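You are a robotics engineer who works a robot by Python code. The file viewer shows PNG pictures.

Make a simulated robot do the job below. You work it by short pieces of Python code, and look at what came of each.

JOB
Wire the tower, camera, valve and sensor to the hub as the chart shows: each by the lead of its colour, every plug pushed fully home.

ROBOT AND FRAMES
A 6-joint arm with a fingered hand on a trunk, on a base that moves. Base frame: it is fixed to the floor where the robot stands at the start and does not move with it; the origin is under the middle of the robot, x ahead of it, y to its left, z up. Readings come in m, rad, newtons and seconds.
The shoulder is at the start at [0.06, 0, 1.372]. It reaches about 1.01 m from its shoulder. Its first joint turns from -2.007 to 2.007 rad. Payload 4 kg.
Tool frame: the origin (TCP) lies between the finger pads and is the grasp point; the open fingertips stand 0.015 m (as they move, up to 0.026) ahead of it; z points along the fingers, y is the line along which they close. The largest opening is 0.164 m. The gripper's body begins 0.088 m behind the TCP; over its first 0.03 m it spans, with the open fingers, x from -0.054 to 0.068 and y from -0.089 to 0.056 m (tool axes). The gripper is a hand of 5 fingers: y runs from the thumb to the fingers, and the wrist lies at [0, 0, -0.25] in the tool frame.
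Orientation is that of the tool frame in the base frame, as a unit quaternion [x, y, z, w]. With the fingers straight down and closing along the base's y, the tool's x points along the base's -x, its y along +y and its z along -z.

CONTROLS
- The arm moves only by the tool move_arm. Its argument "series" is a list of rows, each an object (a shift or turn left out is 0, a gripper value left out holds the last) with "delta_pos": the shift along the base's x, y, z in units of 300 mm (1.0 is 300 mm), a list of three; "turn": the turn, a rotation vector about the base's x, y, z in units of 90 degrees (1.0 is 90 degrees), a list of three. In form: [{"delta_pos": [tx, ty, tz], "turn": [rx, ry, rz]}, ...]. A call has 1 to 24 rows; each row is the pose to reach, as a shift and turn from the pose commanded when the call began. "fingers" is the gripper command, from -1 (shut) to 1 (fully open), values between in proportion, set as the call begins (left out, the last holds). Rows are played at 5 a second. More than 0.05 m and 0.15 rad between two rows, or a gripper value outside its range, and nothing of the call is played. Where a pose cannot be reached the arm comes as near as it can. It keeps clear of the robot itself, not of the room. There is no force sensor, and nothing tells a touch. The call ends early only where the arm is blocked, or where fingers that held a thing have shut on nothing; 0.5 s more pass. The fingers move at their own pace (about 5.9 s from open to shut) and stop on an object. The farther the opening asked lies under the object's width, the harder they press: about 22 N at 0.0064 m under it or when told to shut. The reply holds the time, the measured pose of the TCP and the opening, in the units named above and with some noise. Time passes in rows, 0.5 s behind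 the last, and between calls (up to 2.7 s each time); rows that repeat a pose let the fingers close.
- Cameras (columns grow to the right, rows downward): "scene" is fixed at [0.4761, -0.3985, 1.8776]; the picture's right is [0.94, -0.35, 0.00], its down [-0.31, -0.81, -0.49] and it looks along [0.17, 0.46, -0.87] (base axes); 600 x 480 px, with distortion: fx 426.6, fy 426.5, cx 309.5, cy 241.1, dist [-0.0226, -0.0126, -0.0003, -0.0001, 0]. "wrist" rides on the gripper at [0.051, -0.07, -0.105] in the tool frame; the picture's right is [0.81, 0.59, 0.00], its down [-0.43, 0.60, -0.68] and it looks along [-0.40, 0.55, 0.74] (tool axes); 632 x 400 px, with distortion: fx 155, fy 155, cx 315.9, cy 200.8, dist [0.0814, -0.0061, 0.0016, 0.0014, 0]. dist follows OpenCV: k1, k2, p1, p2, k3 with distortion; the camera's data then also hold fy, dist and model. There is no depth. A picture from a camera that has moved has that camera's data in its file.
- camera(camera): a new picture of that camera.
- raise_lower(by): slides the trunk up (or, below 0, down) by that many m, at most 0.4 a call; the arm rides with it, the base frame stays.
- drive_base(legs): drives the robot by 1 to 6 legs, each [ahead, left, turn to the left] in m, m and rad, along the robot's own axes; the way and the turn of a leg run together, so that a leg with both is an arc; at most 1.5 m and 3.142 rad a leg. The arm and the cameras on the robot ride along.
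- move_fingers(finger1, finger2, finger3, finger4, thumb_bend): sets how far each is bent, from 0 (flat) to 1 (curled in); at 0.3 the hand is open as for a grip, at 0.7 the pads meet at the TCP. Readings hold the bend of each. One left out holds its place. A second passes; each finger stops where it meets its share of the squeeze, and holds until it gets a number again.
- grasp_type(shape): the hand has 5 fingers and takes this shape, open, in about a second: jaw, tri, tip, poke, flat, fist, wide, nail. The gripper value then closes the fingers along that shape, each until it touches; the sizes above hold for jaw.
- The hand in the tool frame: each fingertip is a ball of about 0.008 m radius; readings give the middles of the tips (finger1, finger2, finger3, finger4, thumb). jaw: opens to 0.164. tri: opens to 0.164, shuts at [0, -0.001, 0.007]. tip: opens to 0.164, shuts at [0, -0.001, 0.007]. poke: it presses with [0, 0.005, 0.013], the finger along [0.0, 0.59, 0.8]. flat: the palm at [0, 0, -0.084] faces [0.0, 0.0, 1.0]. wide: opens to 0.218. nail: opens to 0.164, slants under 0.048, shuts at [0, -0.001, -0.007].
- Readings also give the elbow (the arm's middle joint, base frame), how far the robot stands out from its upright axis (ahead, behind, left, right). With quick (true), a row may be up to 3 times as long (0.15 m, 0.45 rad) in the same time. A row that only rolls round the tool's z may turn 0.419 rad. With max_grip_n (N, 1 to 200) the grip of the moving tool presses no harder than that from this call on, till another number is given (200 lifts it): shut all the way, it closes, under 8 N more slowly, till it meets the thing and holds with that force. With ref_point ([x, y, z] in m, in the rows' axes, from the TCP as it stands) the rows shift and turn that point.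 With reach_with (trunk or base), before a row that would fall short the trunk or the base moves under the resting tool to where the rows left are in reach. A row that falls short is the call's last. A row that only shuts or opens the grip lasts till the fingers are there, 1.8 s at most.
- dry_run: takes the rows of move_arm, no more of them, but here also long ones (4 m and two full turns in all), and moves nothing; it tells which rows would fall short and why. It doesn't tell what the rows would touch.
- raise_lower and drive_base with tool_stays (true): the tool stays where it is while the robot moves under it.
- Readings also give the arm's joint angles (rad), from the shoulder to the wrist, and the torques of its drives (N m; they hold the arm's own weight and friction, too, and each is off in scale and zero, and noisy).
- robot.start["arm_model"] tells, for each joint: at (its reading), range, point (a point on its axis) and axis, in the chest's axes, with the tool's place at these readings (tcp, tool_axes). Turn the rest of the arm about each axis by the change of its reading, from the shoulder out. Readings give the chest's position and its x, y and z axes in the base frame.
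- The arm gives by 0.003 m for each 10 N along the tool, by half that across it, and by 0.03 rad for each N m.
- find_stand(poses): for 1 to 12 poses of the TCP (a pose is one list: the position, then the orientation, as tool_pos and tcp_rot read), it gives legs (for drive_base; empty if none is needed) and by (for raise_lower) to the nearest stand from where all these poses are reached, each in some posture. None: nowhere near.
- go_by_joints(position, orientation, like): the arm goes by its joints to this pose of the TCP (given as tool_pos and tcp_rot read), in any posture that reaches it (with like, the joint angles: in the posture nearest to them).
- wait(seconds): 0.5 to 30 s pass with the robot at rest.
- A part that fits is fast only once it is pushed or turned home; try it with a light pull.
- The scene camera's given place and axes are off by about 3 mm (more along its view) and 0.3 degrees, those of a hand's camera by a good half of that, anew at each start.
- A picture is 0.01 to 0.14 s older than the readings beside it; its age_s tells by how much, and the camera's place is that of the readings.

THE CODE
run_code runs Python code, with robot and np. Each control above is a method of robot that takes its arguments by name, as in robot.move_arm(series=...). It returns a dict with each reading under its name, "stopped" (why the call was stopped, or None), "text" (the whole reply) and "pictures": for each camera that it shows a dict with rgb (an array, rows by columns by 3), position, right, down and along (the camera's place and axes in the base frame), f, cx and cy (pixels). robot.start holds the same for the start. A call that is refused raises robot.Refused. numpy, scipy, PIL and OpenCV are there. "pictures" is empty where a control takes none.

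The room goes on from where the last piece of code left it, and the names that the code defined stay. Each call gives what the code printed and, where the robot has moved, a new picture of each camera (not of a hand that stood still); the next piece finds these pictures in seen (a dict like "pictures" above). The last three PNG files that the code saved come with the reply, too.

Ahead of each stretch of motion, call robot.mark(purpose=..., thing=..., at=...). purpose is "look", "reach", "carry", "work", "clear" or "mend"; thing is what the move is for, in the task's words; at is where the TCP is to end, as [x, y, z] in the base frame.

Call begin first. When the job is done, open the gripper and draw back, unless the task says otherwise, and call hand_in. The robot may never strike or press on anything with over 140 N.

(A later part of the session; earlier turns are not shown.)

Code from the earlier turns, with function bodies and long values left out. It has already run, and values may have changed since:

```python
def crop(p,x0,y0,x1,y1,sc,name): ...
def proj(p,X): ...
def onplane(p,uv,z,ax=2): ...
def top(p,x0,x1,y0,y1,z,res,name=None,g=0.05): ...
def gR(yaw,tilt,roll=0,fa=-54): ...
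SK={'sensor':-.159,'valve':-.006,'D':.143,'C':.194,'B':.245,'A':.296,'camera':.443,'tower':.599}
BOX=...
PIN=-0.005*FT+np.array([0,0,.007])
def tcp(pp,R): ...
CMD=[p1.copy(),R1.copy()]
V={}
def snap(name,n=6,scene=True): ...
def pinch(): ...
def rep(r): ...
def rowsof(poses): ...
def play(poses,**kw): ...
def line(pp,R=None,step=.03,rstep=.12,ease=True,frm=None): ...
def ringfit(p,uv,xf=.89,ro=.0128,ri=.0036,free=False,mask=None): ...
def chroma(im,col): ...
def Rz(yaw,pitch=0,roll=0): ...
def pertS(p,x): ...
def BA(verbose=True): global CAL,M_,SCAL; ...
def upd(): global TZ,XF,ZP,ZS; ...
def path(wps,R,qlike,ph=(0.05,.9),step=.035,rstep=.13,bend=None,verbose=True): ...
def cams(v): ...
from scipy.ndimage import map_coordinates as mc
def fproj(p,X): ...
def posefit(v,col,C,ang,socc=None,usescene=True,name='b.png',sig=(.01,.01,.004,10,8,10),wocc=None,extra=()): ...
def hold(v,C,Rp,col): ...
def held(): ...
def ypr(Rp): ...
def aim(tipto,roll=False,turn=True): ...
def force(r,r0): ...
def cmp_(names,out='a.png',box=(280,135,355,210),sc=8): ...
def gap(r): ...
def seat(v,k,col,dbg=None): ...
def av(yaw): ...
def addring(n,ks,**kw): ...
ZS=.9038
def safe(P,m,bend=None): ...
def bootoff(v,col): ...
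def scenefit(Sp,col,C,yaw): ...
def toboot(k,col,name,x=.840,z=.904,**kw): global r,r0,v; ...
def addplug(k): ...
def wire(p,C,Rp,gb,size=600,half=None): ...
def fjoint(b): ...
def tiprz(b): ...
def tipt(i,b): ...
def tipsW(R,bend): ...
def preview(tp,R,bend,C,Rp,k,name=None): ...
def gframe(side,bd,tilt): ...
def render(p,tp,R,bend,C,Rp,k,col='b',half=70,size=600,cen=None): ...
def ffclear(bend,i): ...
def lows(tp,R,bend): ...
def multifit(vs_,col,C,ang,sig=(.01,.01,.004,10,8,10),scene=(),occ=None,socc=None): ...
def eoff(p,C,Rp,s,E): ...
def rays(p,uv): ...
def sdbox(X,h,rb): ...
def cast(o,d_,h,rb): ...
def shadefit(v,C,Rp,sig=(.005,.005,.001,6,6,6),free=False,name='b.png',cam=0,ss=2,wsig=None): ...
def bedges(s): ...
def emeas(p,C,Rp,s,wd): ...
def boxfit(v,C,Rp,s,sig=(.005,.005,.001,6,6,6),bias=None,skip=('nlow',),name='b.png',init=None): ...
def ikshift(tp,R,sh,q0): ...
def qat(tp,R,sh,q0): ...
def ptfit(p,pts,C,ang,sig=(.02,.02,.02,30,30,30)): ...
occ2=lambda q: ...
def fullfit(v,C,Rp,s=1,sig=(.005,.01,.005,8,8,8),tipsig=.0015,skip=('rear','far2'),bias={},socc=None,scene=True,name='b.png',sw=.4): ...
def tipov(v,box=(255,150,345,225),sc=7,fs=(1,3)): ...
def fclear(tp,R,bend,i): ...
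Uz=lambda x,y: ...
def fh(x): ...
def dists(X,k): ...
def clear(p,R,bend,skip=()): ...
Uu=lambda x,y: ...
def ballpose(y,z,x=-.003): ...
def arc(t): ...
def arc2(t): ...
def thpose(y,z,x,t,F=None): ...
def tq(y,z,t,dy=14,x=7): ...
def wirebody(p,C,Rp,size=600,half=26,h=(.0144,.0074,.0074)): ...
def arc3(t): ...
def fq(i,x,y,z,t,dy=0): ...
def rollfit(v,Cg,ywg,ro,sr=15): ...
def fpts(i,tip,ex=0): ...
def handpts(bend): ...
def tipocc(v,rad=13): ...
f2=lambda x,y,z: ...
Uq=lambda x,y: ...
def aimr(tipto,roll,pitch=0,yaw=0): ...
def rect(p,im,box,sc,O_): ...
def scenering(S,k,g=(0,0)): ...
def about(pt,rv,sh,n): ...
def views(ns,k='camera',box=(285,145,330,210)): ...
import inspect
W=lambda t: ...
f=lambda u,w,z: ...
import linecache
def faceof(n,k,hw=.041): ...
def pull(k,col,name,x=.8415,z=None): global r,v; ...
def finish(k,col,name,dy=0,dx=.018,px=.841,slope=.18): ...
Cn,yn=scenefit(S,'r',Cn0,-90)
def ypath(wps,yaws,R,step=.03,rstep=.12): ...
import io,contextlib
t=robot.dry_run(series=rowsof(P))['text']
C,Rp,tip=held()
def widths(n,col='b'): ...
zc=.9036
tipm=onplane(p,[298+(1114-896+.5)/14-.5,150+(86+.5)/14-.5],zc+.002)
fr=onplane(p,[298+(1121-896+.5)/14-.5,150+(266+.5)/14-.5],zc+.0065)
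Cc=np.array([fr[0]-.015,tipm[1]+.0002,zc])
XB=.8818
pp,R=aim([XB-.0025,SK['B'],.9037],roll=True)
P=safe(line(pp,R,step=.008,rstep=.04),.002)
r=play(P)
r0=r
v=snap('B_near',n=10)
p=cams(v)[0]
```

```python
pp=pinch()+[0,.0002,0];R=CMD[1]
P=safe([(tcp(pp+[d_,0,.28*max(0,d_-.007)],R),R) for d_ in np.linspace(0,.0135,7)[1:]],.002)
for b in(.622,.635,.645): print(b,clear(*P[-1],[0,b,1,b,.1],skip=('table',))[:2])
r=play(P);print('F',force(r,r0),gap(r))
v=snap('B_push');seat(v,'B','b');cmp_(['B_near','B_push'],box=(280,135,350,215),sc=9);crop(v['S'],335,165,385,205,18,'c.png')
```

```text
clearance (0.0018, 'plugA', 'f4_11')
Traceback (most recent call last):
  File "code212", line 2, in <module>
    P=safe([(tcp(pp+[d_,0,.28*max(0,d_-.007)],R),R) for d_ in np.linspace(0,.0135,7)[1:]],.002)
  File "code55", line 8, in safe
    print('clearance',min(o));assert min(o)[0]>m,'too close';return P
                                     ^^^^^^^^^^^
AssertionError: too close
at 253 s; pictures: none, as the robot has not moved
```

```python
def fine(k):
    BOX['plug'+k]=([.851,SK[k]-.0095,ZS-.0095],[XF,SK[k]+.0095,ZS+.0095]);BOX['boot'+k]=([.841,SK[k]-.004,ZS-.004],[.851,SK[k]+.004,ZS+.004])
for k in('A','D','valve','sensor','camera','tower'): fine(k)
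P=[(tcp(pp+[d_,0,.28*max(0,d_-.007)],R),R) for d_ in np.linspace(0,.0135,7)[1:]]
def cabd(tp,R_,b,k,i):
    X=fpts(i,tipt(i,b));W_=X[:,:3]@R_.T+tp;xs=np.arange(.78,.845,.001);L=np.c_[xs,SK[k]+0*xs,ZS-3*(.845-xs)**2];d=np.linalg.norm(W_[:,None]-L[None],axis=2).min(1)-X[:,3]-.002;return round(d.min(),4),int(d.argmin()),np.round(W_[d.argmin()],3)
for b in(.622,.635,.645,.675): print(b,clear(*P[-1],[0,b,1,b,.1],skip=('table',))[:2],cabd(*P[-1],b,'A',3),cabd(tcp([.834,SK['B'],.903],gR(0,45)),gR(0,45),b,'A',3))
print(cabd(*CMD,.675,'A',3));crop(V['B_near'],230,140,400,300,6,'a.png')
```

```text
0.622 [(-0.0022, 'bootA', 'f4_11'), (-0.0017, 'plugA', 'f4_13')] (np.float64(0.0015), 11, array([0.841, 0.274, 0.914])) (np.float64(0.0037), 11, array([0.813, 0.273, 0.913]))
0.635 [(-0.001, 'plugA', 'f4_11'), (-0.0001, 'bootA', 'f4_11')] (np.float64(0.0036), 11, array([0.842, 0.272, 0.915])) (np.float64(0.0056), 11, array([0.814, 0.27 , 0.913]))
0.645 [(-0.0007, 'plugA', 'f4_11'), (0.0017, 'bootA', 'f4_11')] (np.float64(0.0054), 11, array([0.842, 0.27 , 0.915])) (np.float64(0.0073), 11, array([0.814, 0.268, 0.914]))
0.675 [(0.0025, 'plugA', 'f4_11'), (0.0075, 'bootA', 'f4_11')] (np.float64(0.0111), 11, array([0.843, 0.264, 0.917])) (np.float64(0.0128), 11, array([0.816, 0.262, 0.915]))
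(np.float64(0.0106), 11, array([0.83 , 0.264, 0.916]))
at 253 s; pictures: a.png
```

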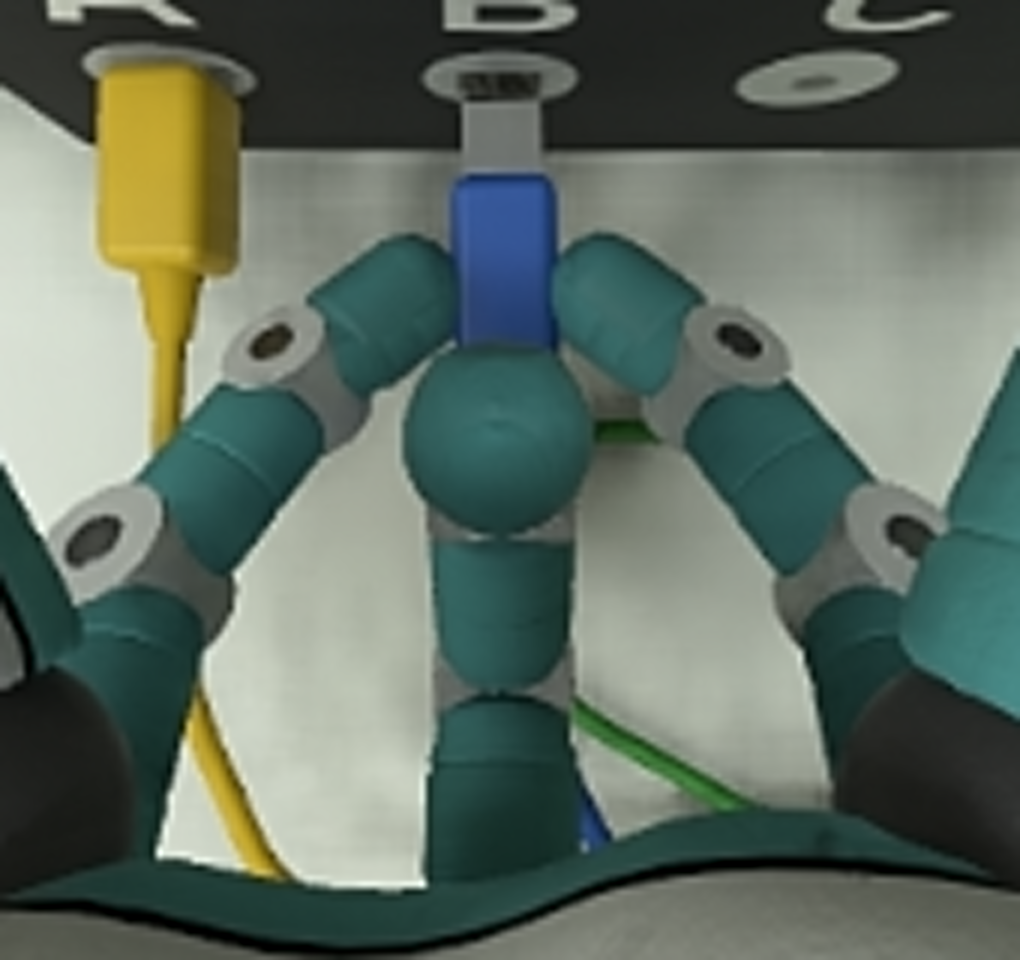

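```python
P=safe([(tcp(pp+[d_,0,.28*max(0,d_-.007)],R),R) for d_ in np.linspace(0,.0125,7)[1:]],.002)
r=play(P);print('F',force(r,r0),gap(r))
v=snap('B_push');seat(v,'B','b');cmp_(['B_near','B_push'],box=(280,135,350,215),sc=9);crop(v['S'],335,165,385,205,18,'c.png')
```

```text
clearance (0.0038, 'plugA', 'f4_11')
t 254.8 stop None pinch [0.8603 0.2344 0.9069] err mm [-1.3 -1.1  0.9] deg [0.33 0.37 0.22] q [-0.19  0.88  1.89  0.45 -0.43  2.19] tq [  0.88 -23.82  -9.94  -0.19  -1.96   0.01] bend [0.0, 0.68, 1.0, 0.68, 0.1] chest z 1.262
F [ 6.9105 -0.7686 -1.6654] (0.026, array([0.0083, 0.0104, 0.0056]), array([-0.0133, -0.0041,  0.0058]))
gap mm 8.4 ring off [ 0.1 -0.9]
at 255 s; pictures: scene, wrist, a.png, c.png
```

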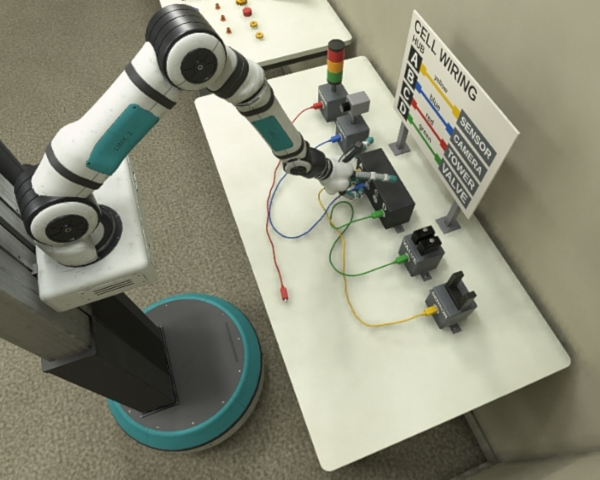

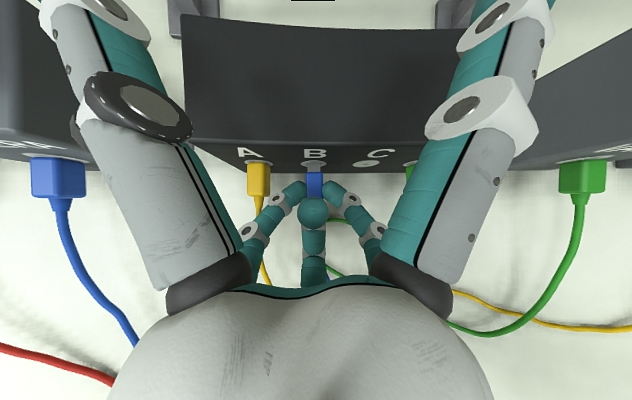

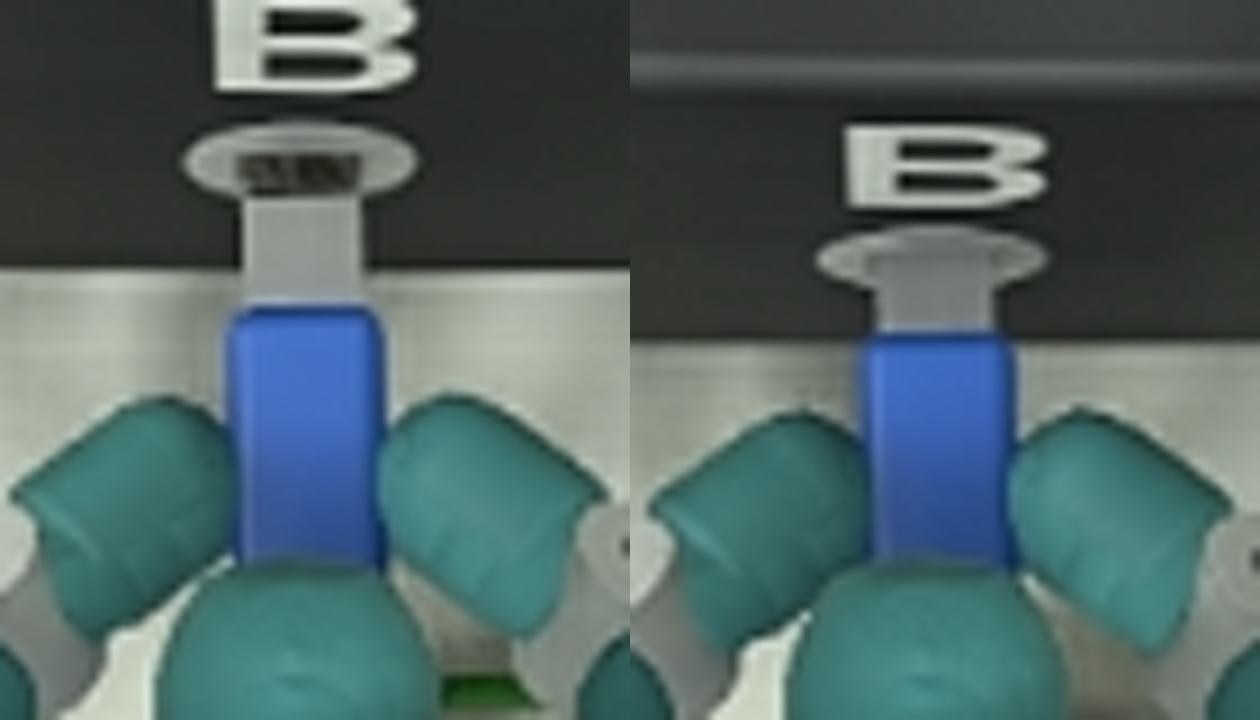

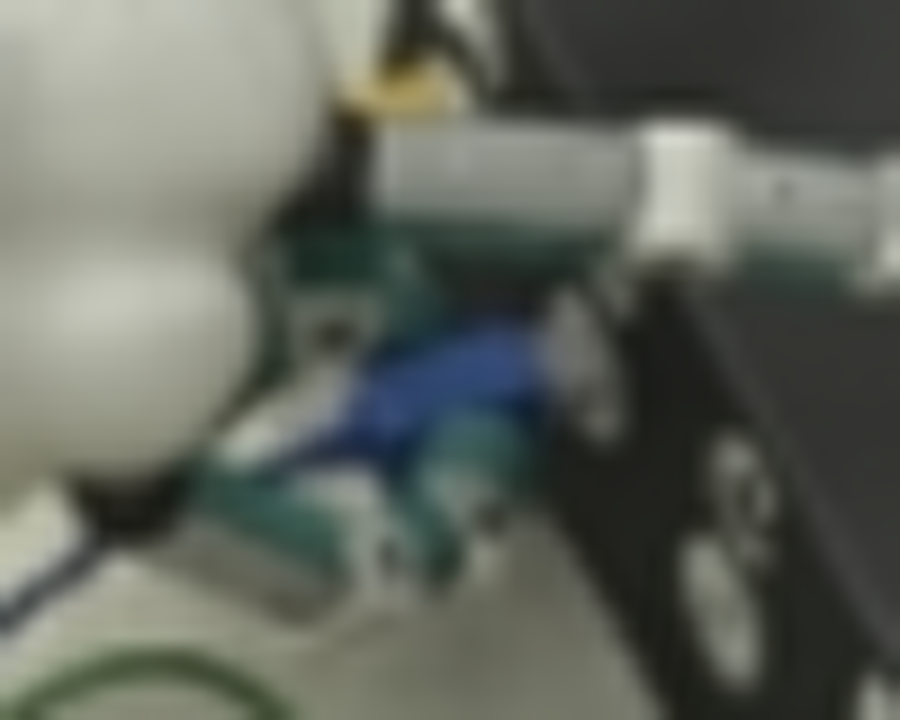

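```python
def toboot(k,col,name,x=.840,z=.904,op=.622,m=.002):
    global r,r0,v
    P=line([x,SK[k],z],gR(0,45),step=.014);safe(P,m,[0,op,1,op,.1])
    robot.mark(purpose='work',thing='press the %s home'%name,at=tcp([x+.015,SK[k],z],gR(0,45)).tolist())
    r=robot.move_fingers(finger2=op,finger4=op);rep(r)
    r=play(P);r0=r
    v=snap(k+'_back');seat(v,k,col)
toboot('B','b','blue plug in hub socket B',x=.835,z=.9025,op=.64,m=-.001);dy=bootoff(v,'b');cmp_(['camera_back','B_back'],box=(270,125,360,220),sc=8);crop(v['S'],335,165,385,205,18,'c.png')
```

```text
clearance (0.0009, 'bootA', 'f4_11')
t 255.7 stop None pinch [0.8603 0.2344 0.9069] err mm [ 1.5 -1.1  1.2] deg [ 0.26 -0.01  0.26] q [-0.18  0.88  1.88  0.45 -0.44  2.2 ] tq [ -0.14 -22.7   -6.74  -0.02  -0.96   0.01] bend [0.0, 0.64, 1.0, 0.64, 0.1] chest z 1.2612
t 256.8 stop None pinch [0.835  0.2336 0.9025] err mm [ 0.9 -2.6  0.2] deg [0.13 0.22 0.04] q [-0.16  0.86  1.97  0.24 -0.48  2.41] tq [ -0.68 -22.42  -6.07   0.11  -0.93  -0.03] bend [0.0, 0.64, 1.0, 0.64, 0.1] chest z 1.2612
gap mm 7.0 ring off [-0.6 -2. ]
boot offset mm [-0.7 -0.5]
at 257 s; pictures: scene, wrist, a.png, c.png
```

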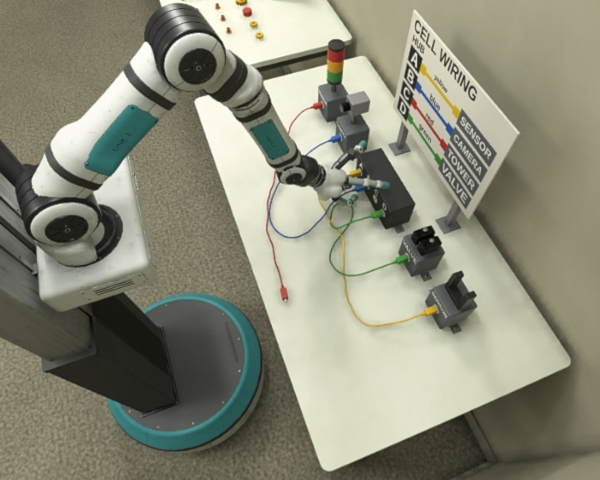

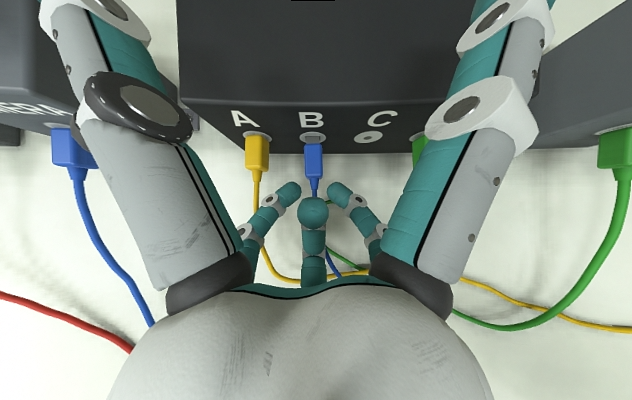

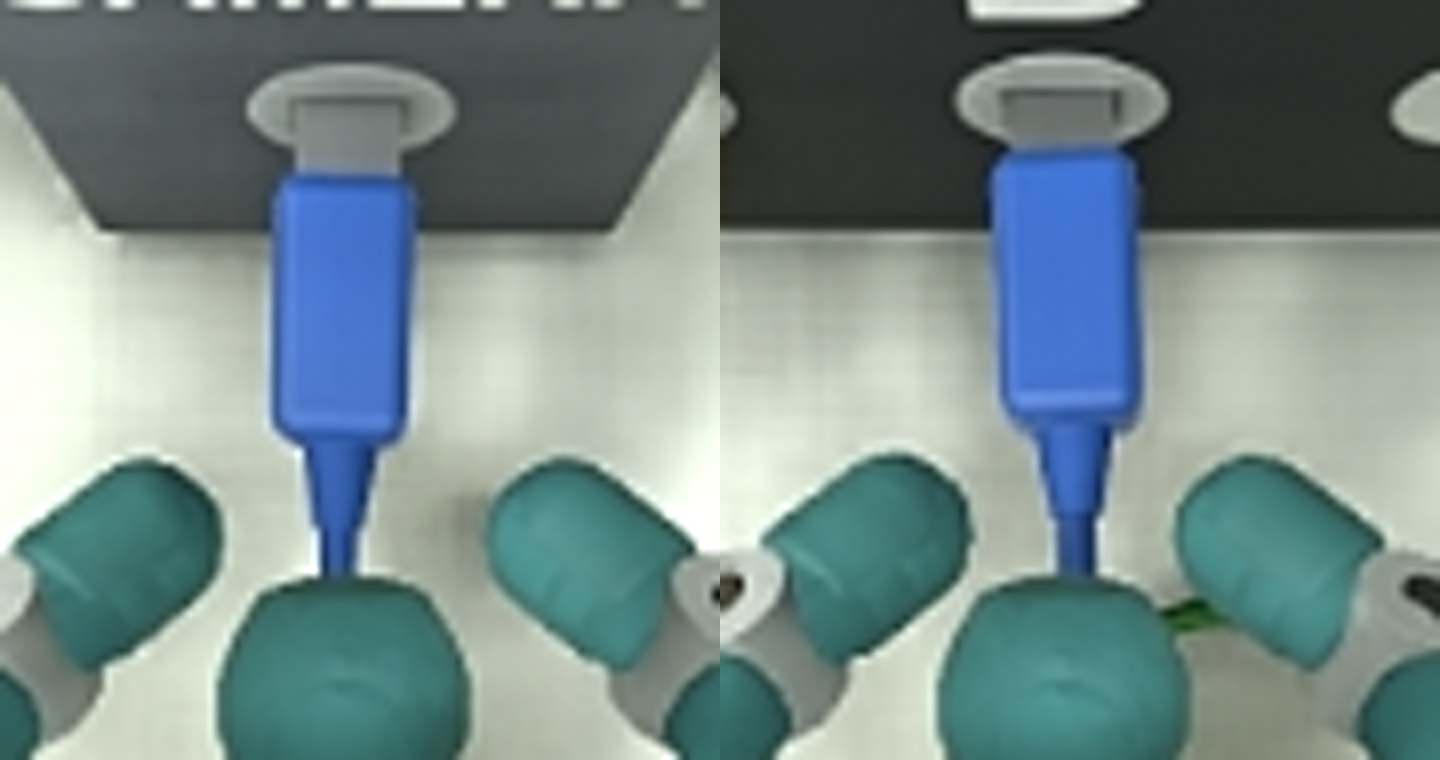

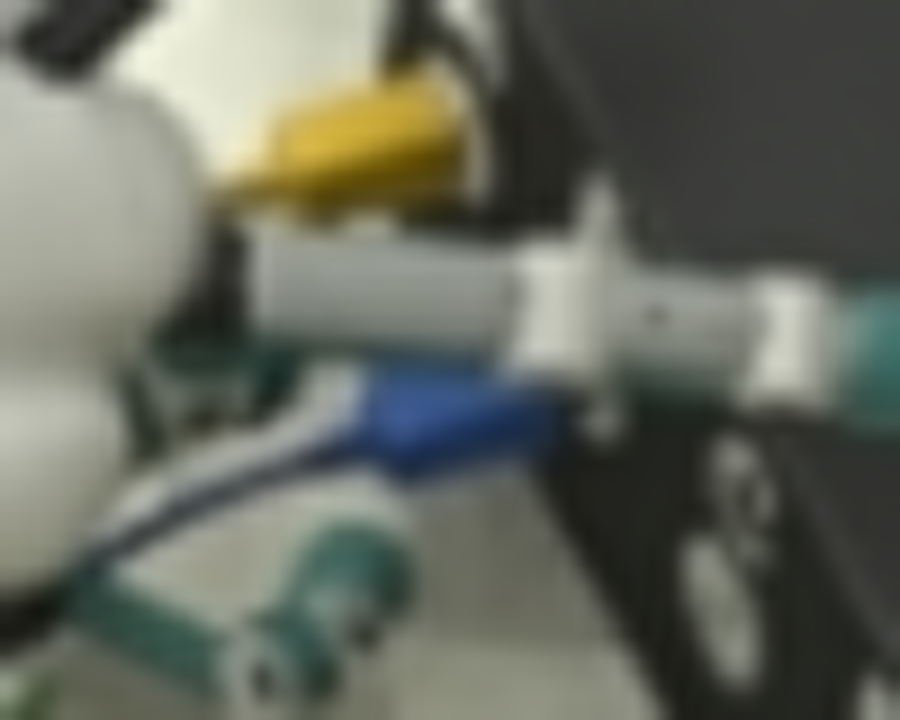

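```python
v=snap('B_back',n=12);pw,ps=cams(v)
def cable_z(col,xs,y0):
    o=[]
    for x in xs:
        z=ZS
        for it in range(3):
            ys=np.arange(-.006,.006,.0002)+y0;pr=np.maximum(mc(chroma(pw['rgb'],col),fproj(pw,np.c_[x+0*ys,ys,z+0*ys]).T[::-1],order=1),0);pr=np.maximum(pr-.4*pr.max(),0);y=pr@ys/pr.sum()
            zs=np.arange(-.007,.007,.0002)+z;pr=mc(chroma(ps['rgb'],col),fproj(ps,np.c_[x+0*zs,y+0*zs,zs]).T[::-1],order=1);pr=np.maximum(pr-(pr.min()+.5*np.ptp(pr)),0);z=pr@zs/pr.sum()
        o.append((x,round(y,4),round(z,4)))
    print(col,np.array(o))
cable_z('b',[.831,.835,.839],SK['B']);cable_z('y',[.840,.843,.846],SK['A'])
C_,a_=multifit([v],'b',[.859,.2335,.904],[2,-2,0],sig=(.01,.01,.003,5,8,3))
crop(v['S'],338,170,368,195,30,'c.png')
```

```text
b [[0.831  0.2326 0.9053]
 [0.835  0.2328 0.9056]
 [0.839  0.2329 0.9069]]
y [[0.84   0.2841 0.9086]
 [0.843  0.2845 0.9074]
 [0.846  0.2844 0.9082]]
C [0.8599 0.2333 0.9039] ypr [ 2.2  3.1 -0.8] sd [0.3 0.1 0.7 0.2 3.4 0.8]
at 257 s; pictures: b.png, c.png
```

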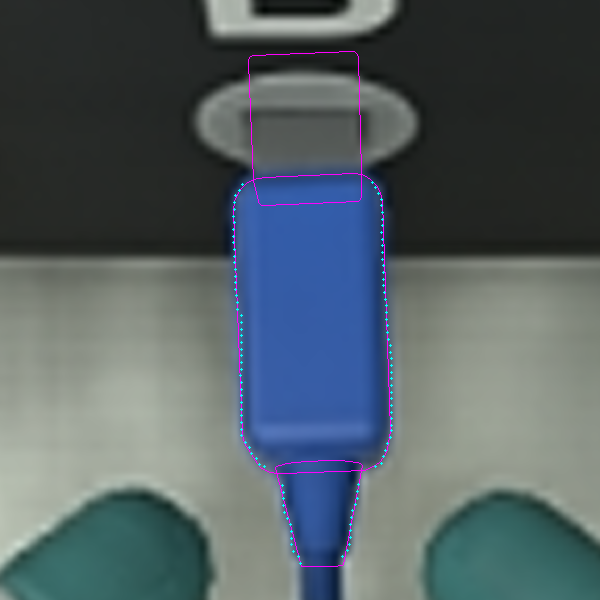

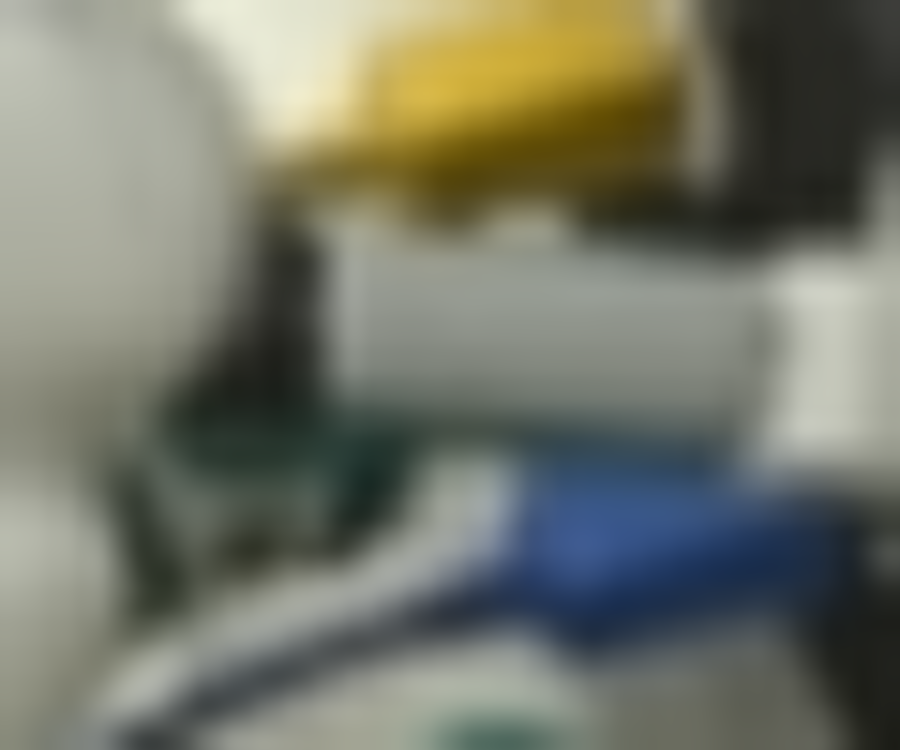

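```python
def letgo(k,col,name,op=.635):
    global r,v
    robot.mark(purpose='clear',thing=name,at=(CMD[0]+[-.01,0,.05]).tolist())
    r=robot.move_fingers(finger2=op,finger4=op);rep(r)
    v=snap(k+'_done');seat(v,k,col)
finish('B','b','blue plug in hub socket B',dy=0,dx=.0215,px=.8385,slope=.2)
```

```text
t 258.1 stop None pinch [0.835  0.2336 0.9025] err mm [-0.2 -1.2 -0.1] deg [0.09 0.2  0.13] q [-0.16  0.86  1.97  0.24 -0.48  2.41] tq [  0.04 -23.13  -7.71  -0.07  -1.44   0.01] bend [0.0, 0.69, 1.0, 0.68, 0.1] chest z 1.2611
(0.0175, array([0.0044, 0.0075, 0.0079]), array([-0.0093, -0.0033,  0.0084]))
t 260.8 stop None pinch [0.8565 0.2336 0.9066] err mm [-7.5  0.2 -0.1] deg [0.08 0.88 0.3 ] q [-0.16  0.87  1.92  0.25 -0.42  2.39] tq [  1.52 -27.73 -15.01   0.05  -4.07  -0.06] bend [0.0, 0.68, 1.0, 0.67, 0.1] chest z 1.2615
F [17.6531 -1.3195 -0.5978] (0.0193, array([0.0034, 0.0113, 0.0082]), array([-0.0127,  0.0006,  0.008 ]))
gap mm -0.1 ring off [-0.6  0.1]
t 262.3 stop None pinch [0.8385 0.2336 0.9025] err mm [ 4.4 -1.   2.4] deg [ 0.16 -0.15  0.21] q [-0.16  0.86  1.95  0.24 -0.47  2.41] tq [  0.51 -20.    -3.5    0.06  -0.15   0.03] bend [0.0, 0.69, 1.0, 0.69, 0.1] chest z 1.2612
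F [-2.7501 -1.2617 -2.0528] (0.018, array([0.0048, 0.01  , 0.0072]), array([-0.0102,  0.    ,  0.0066]))
gap mm -0.1 ring off [-0.6 -1. ]
t 263.3 stop None pinch [0.8385 0.2336 0.9025] err mm [ 1.4 -0.8  0.7] deg [0.04 0.1  0.11] q [-0.16  0.86  1.96  0.24 -0.47  2.41] tq [  0.05 -22.04  -6.11   0.01  -0.96  -0.02] bend [0.0, 0.63, 1.0, 0.63, 0.1] chest z 1.2617
gap mm -0.2 ring off [-0.3 -0.4]
at 263 s; pictures: scene, wrist, a.png
```

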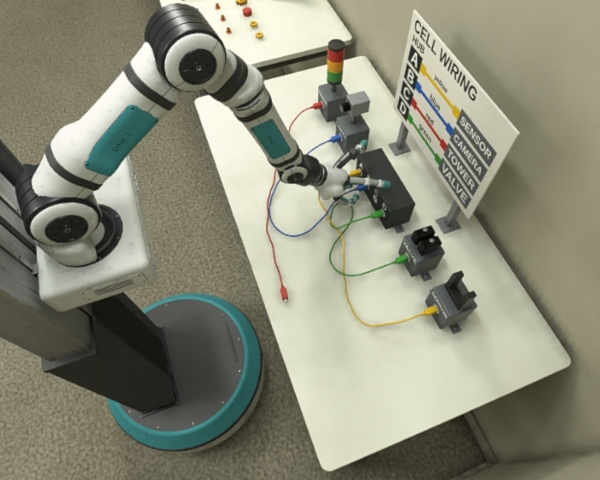

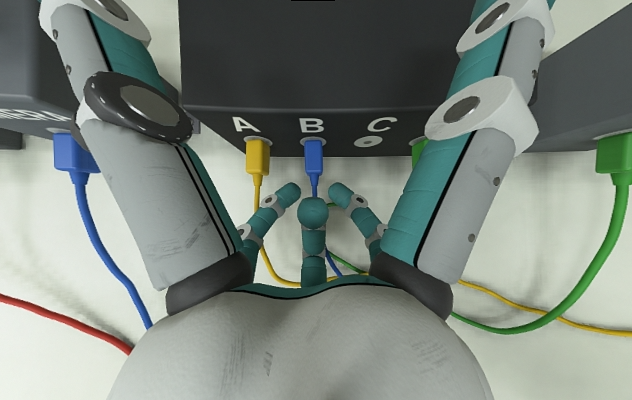

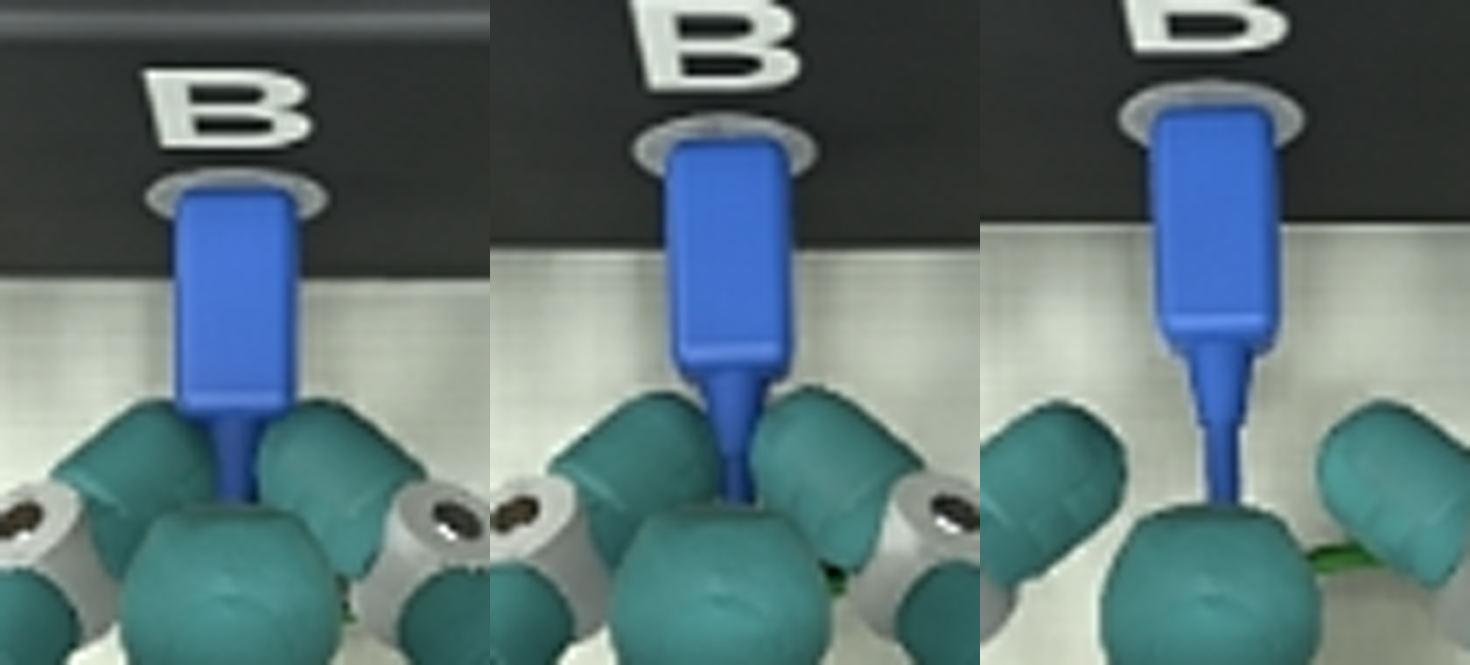

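```python
fine('B');S=V['B_done']['S'];Cn,yn=scenefit(S,'r',Cn,yn)
top(pertS(S,SCAL),.5,.95,-.25,.75,.862,.0008,'t.png');crop(S,255,160,345,250,10,'c.png')
Cn=Cn+[.003,-.003,0];Rn=gR(yn,45)
P=safe(path([[.824,.2336,.93],[.76,.215,.955],[.63,.11,.945],Cn-av(yn)*.022+[0,0,.036]],Rn,[.1,.9,0,2.1,1.55,-.78,2.35],ph=(.15,.92),step=.04),.002)
```

```text
scene r [  0.5554   0.0238 -97.263 ] 0.055
[0.827 0.234 0.927] yaw 0 pitch 0 [-0.17  0.79  2.03  0.25 -0.48  2.4 ] (0.0214, 'bootB', 'f2_17') 0.0594
[0.799 0.229 0.945] yaw -4 pitch 0 [-0.19  0.71  2.12  0.36 -0.5   2.4 ] (0.0488, 'bootB', 'f4_17') 0.0771
[0.772 0.22  0.954] yaw -11 pitch -0 [-0.22  0.66  2.2   0.52 -0.53  2.39] (0.0727, 'bootB', 'f4_17') 0.0851
[0.749 0.21  0.955] yaw -18 pitch -1 [-0.25  0.63  2.25  0.68 -0.56  2.38] (0.0906, 'bootB', 'f4_17') 0.0857
[0.728 0.197 0.954] yaw -25 pitch -1 [-0.28  0.62  2.29  0.84 -0.6   2.37] (0.1076, 'bootB', 'f4_17') 0.085
[0.708 0.182 0.953] yaw -33 pitch -1 [-0.29  0.61  2.31  0.98 -0.63  2.37] (0.1213, 'hub', 'f5_17') 0.0839
[0.69  0.166 0.952] yaw -40 pitch -1 [-0.31  0.61  2.33  1.13 -0.66  2.36] (0.1328, 'hub', 'f5_17') 0.0826
[0.672 0.15  0.95 ] yaw -47 pitch -1 [-0.31  0.61  2.33  1.26 -0.69  2.35] (0.1442, 'bootD', 'f5_17') 0.0811
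[0.656 0.134 0.949] yaw -54 pitch -1 [-0.32  0.62  2.33  1.39 -0.71  2.34] (0.1527, 'bootD', 'f5_17') 0.0793
[0.641 0.12  0.947] yaw -62 pitch -1 [-0.31  0.63  2.32  1.52 -0.74  2.34] (0.1656, 'bootD', 'f5_17') 0.0774
[0.627 0.107 0.944] yaw -69 pitch -1 [-0.3   0.64  2.31  1.63 -0.76  2.33] (0.1818, 'bootD', 'f5_17') 0.0752
[0.614 0.095 0.94 ] yaw -76 pitch -1 [-0.29  0.66  2.28  1.74 -0.79  2.33] (0.1916, 'bootD', 'f4_11') 0.0712
[0.601 0.083 0.934] yaw -83 pitch -1 [-0.26  0.69  2.26  1.84 -0.81  2.32] (0.1975, 'bootD', 'f4_5') 0.0651
[0.589 0.071 0.926] yaw -89 pitch -1 [-0.23  0.72  2.23  1.93 -0.83  2.32] (0.2016, 'bootD', 'f4_5') 0.0574
[0.575 0.058 0.916] yaw -95 pitch -1 [-0.2   0.75  2.2   1.99 -0.84  2.31] (0.2088, 'bootD', 'f4_5') 0.0473
[0.561 0.043 0.902] yaw -97 pitch 0 [-0.16  0.79  2.19  1.99 -0.84  2.31] (0.2209, 'bootD', 'f4_5') 0.0347
16 rows; end [-0.16  0.79  2.19  1.99 -0.84  2.31] min clear (0.0214, 'bootB', 'f2_17') (0.0347, 'table', 'f2_17')
clearance (0.011, 'bootB', 'f2_17')
at 263 s; pictures: t.png, c.png
```

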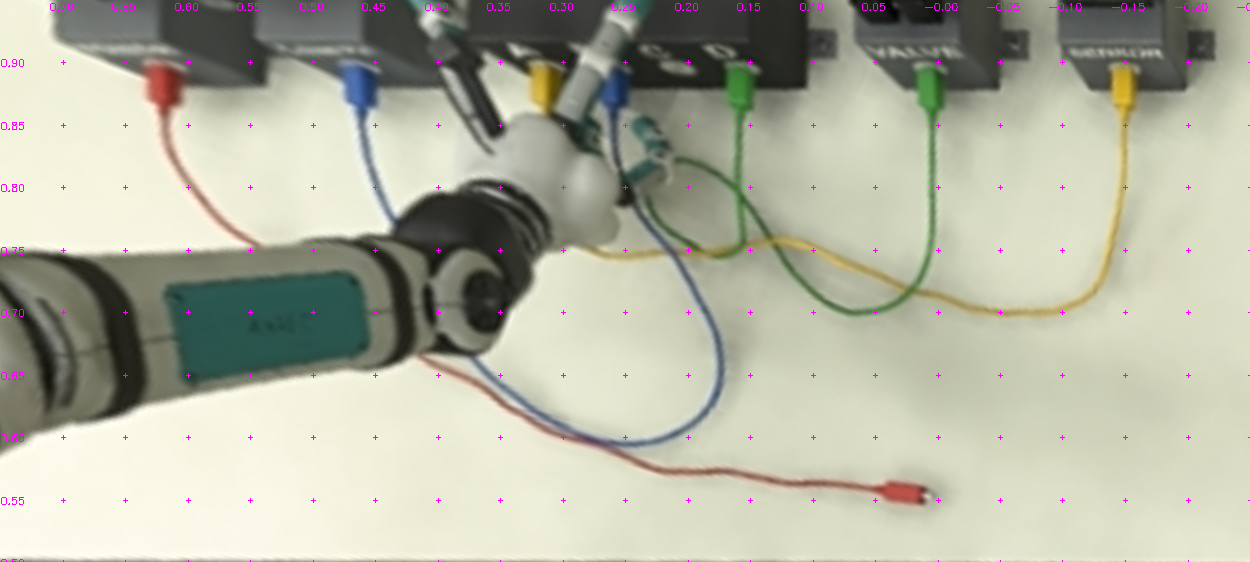

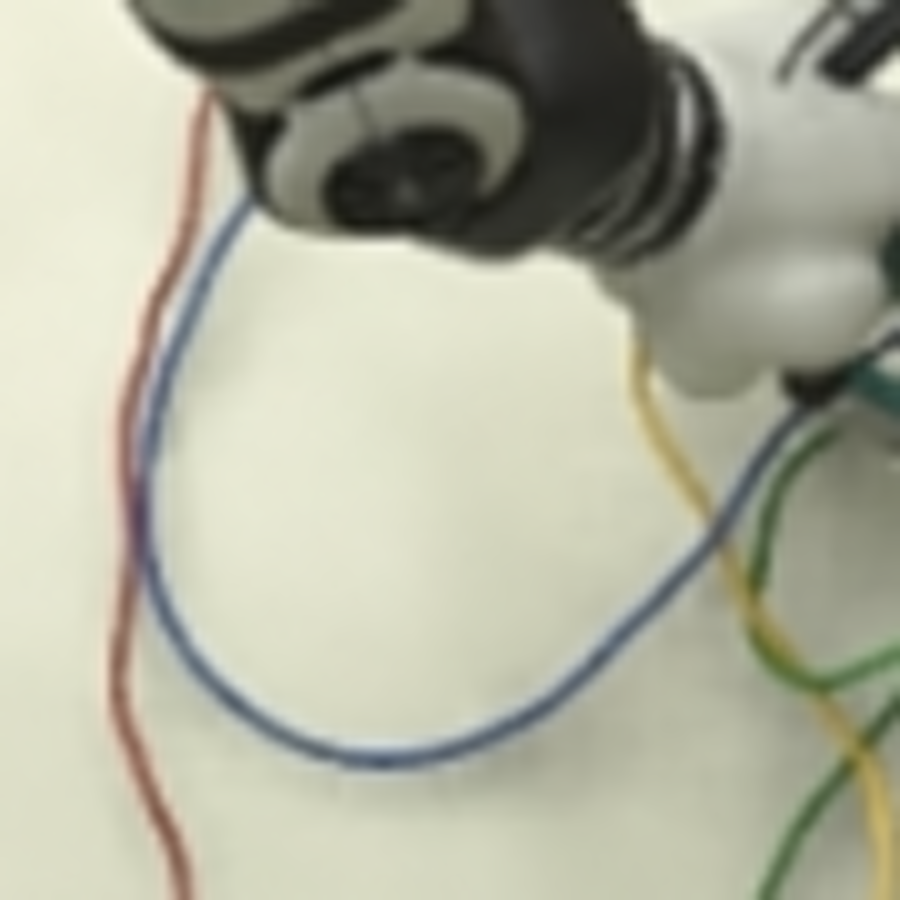

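```python
t=robot.dry_run(series=rowsof(P))['text'];print(t[:200]);assert t.startswith('every')
robot.mark(purpose='reach',thing='red lead: plug for hub socket C',at=tcp(Cn,Rn).tolist())
r=play(P)
v=snap('rN_hover');C,Rp,tip=posefit(v,'r',Cn,[yn,0,0],usescene=False,sig=(.01,.01,.0005,10,2,2))
```

```text
every row is in reach
fingertips at the last pose, as now bent (base frame): [[0.487, -0.007, 0.985], [0.542, 0.047, 0.902], [0.565, 0.062, 0.96], [0.583, 0.042, 0.902], [0.628, -0.024, 0.996]]
t 266.9 stop None pinch [0.5612 0.0426 0.9024] err mm [ 0.1 -1.3  1.9] deg [ 0.1  -0.06 -0.17] q [-0.16  0.78  2.2   1.99 -0.84  2.32] tq [ -0.58 -18.85  -3.79  -0.03  -1.03  -0.06] bend [0.0, 0.63, 1.0, 0.63, 0.1] chest z 1.2617
C [0.5575 0.0225 0.866 ] ypr [-96.8   0.1   0. ] sd [0.1 0.2 0.5 0.2 1.2 0.8] tip [ 0.5546 -0.0019  0.8661] C-pinch mm [ -3.7 -20.1 -36.4] rms 0.13
at 267 s; pictures: scene, wrist, b.png
```

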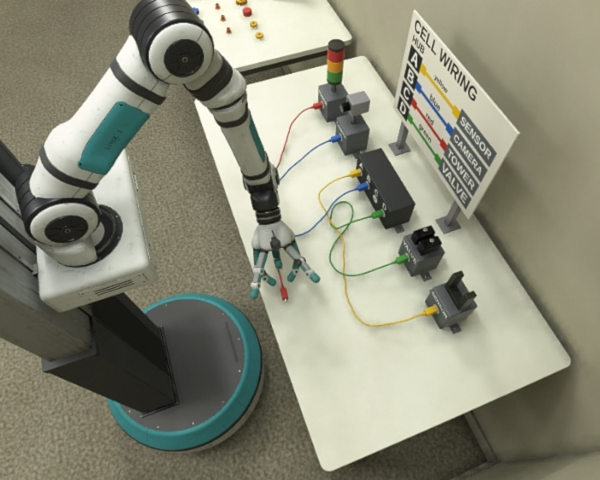

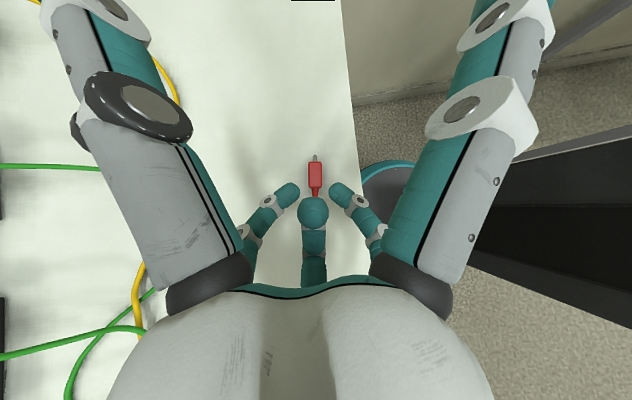

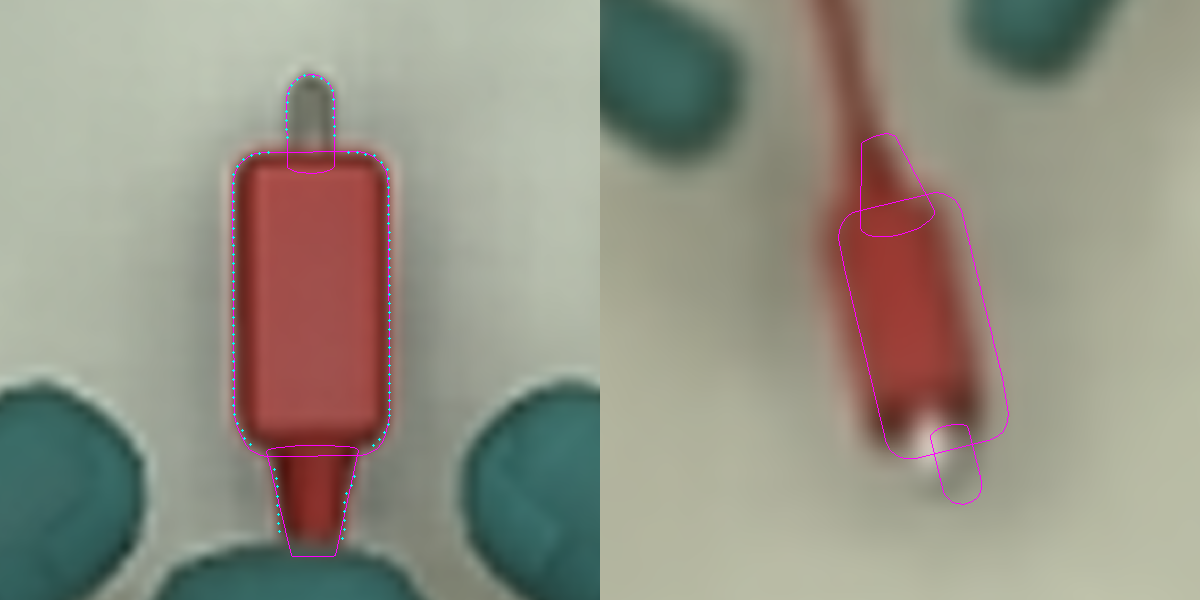

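```python
Cn=C.copy();yn=-96.8;tg=Cn-av(yn)*.0058;tg[2]=.871
r=play(safe(line(tg,step=.016),.003));print(gap(r))
v=snap('rN_down',scene=False)
r=robot.move_fingers(finger2=.66,finger4=.66);rep(r);print(gap(r))
v=snap('rN_touch',scene=False)
r=robot.move_fingers(finger2=.8,finger4=.8);rep(r);print(gap(r))
v=snap('rN_shut');C,Rp,tip=posefit(v,'r',Cn+av(yn)*.002+[0,0,.001],[yn,0,0],usescene=False,sig=(.01,.01,.002,10,4,8))
cmp_(['rN_down','rN_touch','rN_shut'],box=(280,140,350,220),sc=7)
```

```text
clearance (0.2207, 'bootvalve', 'f5_17')
t 267.9 stop None pinch [0.5582 0.0282 0.871 ] err mm [ 1.8 -1.   1.8] deg [-0.15 -0.09 -0.11] q [-0.12  0.88  2.16  1.9  -0.81  2.39] tq [  0.14 -19.53  -2.93  -0.12  -0.9    0.  ] bend [0.0, 0.63, 1.0, 0.63, 0.1] chest z 1.2617
(0.0423, array([0.0118, 0.0183, 0.0058]), array([-0.0222, -0.0069,  0.006 ]))
t 268.7 stop None pinch [0.5582 0.0282 0.871 ] err mm [1.9 0.3 1.3] deg [-0.12 -0.2  -0.07] q [-0.12  0.88  2.17  1.9  -0.81  2.39] tq [ -0.04 -19.1   -2.99  -0.02  -0.98   0.  ] bend [0.0, 0.66, 1.0, 0.66, 0.1] chest z 1.2617
(0.0317, array([0.0103, 0.0127, 0.0057]), array([-0.0161, -0.0048,  0.0074]))
t 269.6 stop None pinch [0.5582 0.0282 0.871 ] err mm [1.9 0.3 1.2] deg [-0.12 -0.2  -0.07] q [-0.12  0.88  2.17  1.9  -0.81  2.39] tq [  0.08 -18.91  -3.16  -0.04  -1.01   0.01] bend [0.0, 0.68, 1.0, 0.68, 0.1] chest z 1.2617
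(0.028, array([0.0104, 0.0103, 0.0049]), array([-0.0126, -0.0056,  0.0049]))
C [0.5562 0.0211 0.8694] ypr [-98.8   1.5   3.6] sd [0.1 0.2 0.8 0.3 1.1 1.8] tip [ 0.5524 -0.0031  0.87  ] C-pinch mm [-2.  -7.1 -1.6] rms 0.14
at 270 s; pictures: scene, wrist, b.png, a.png
```

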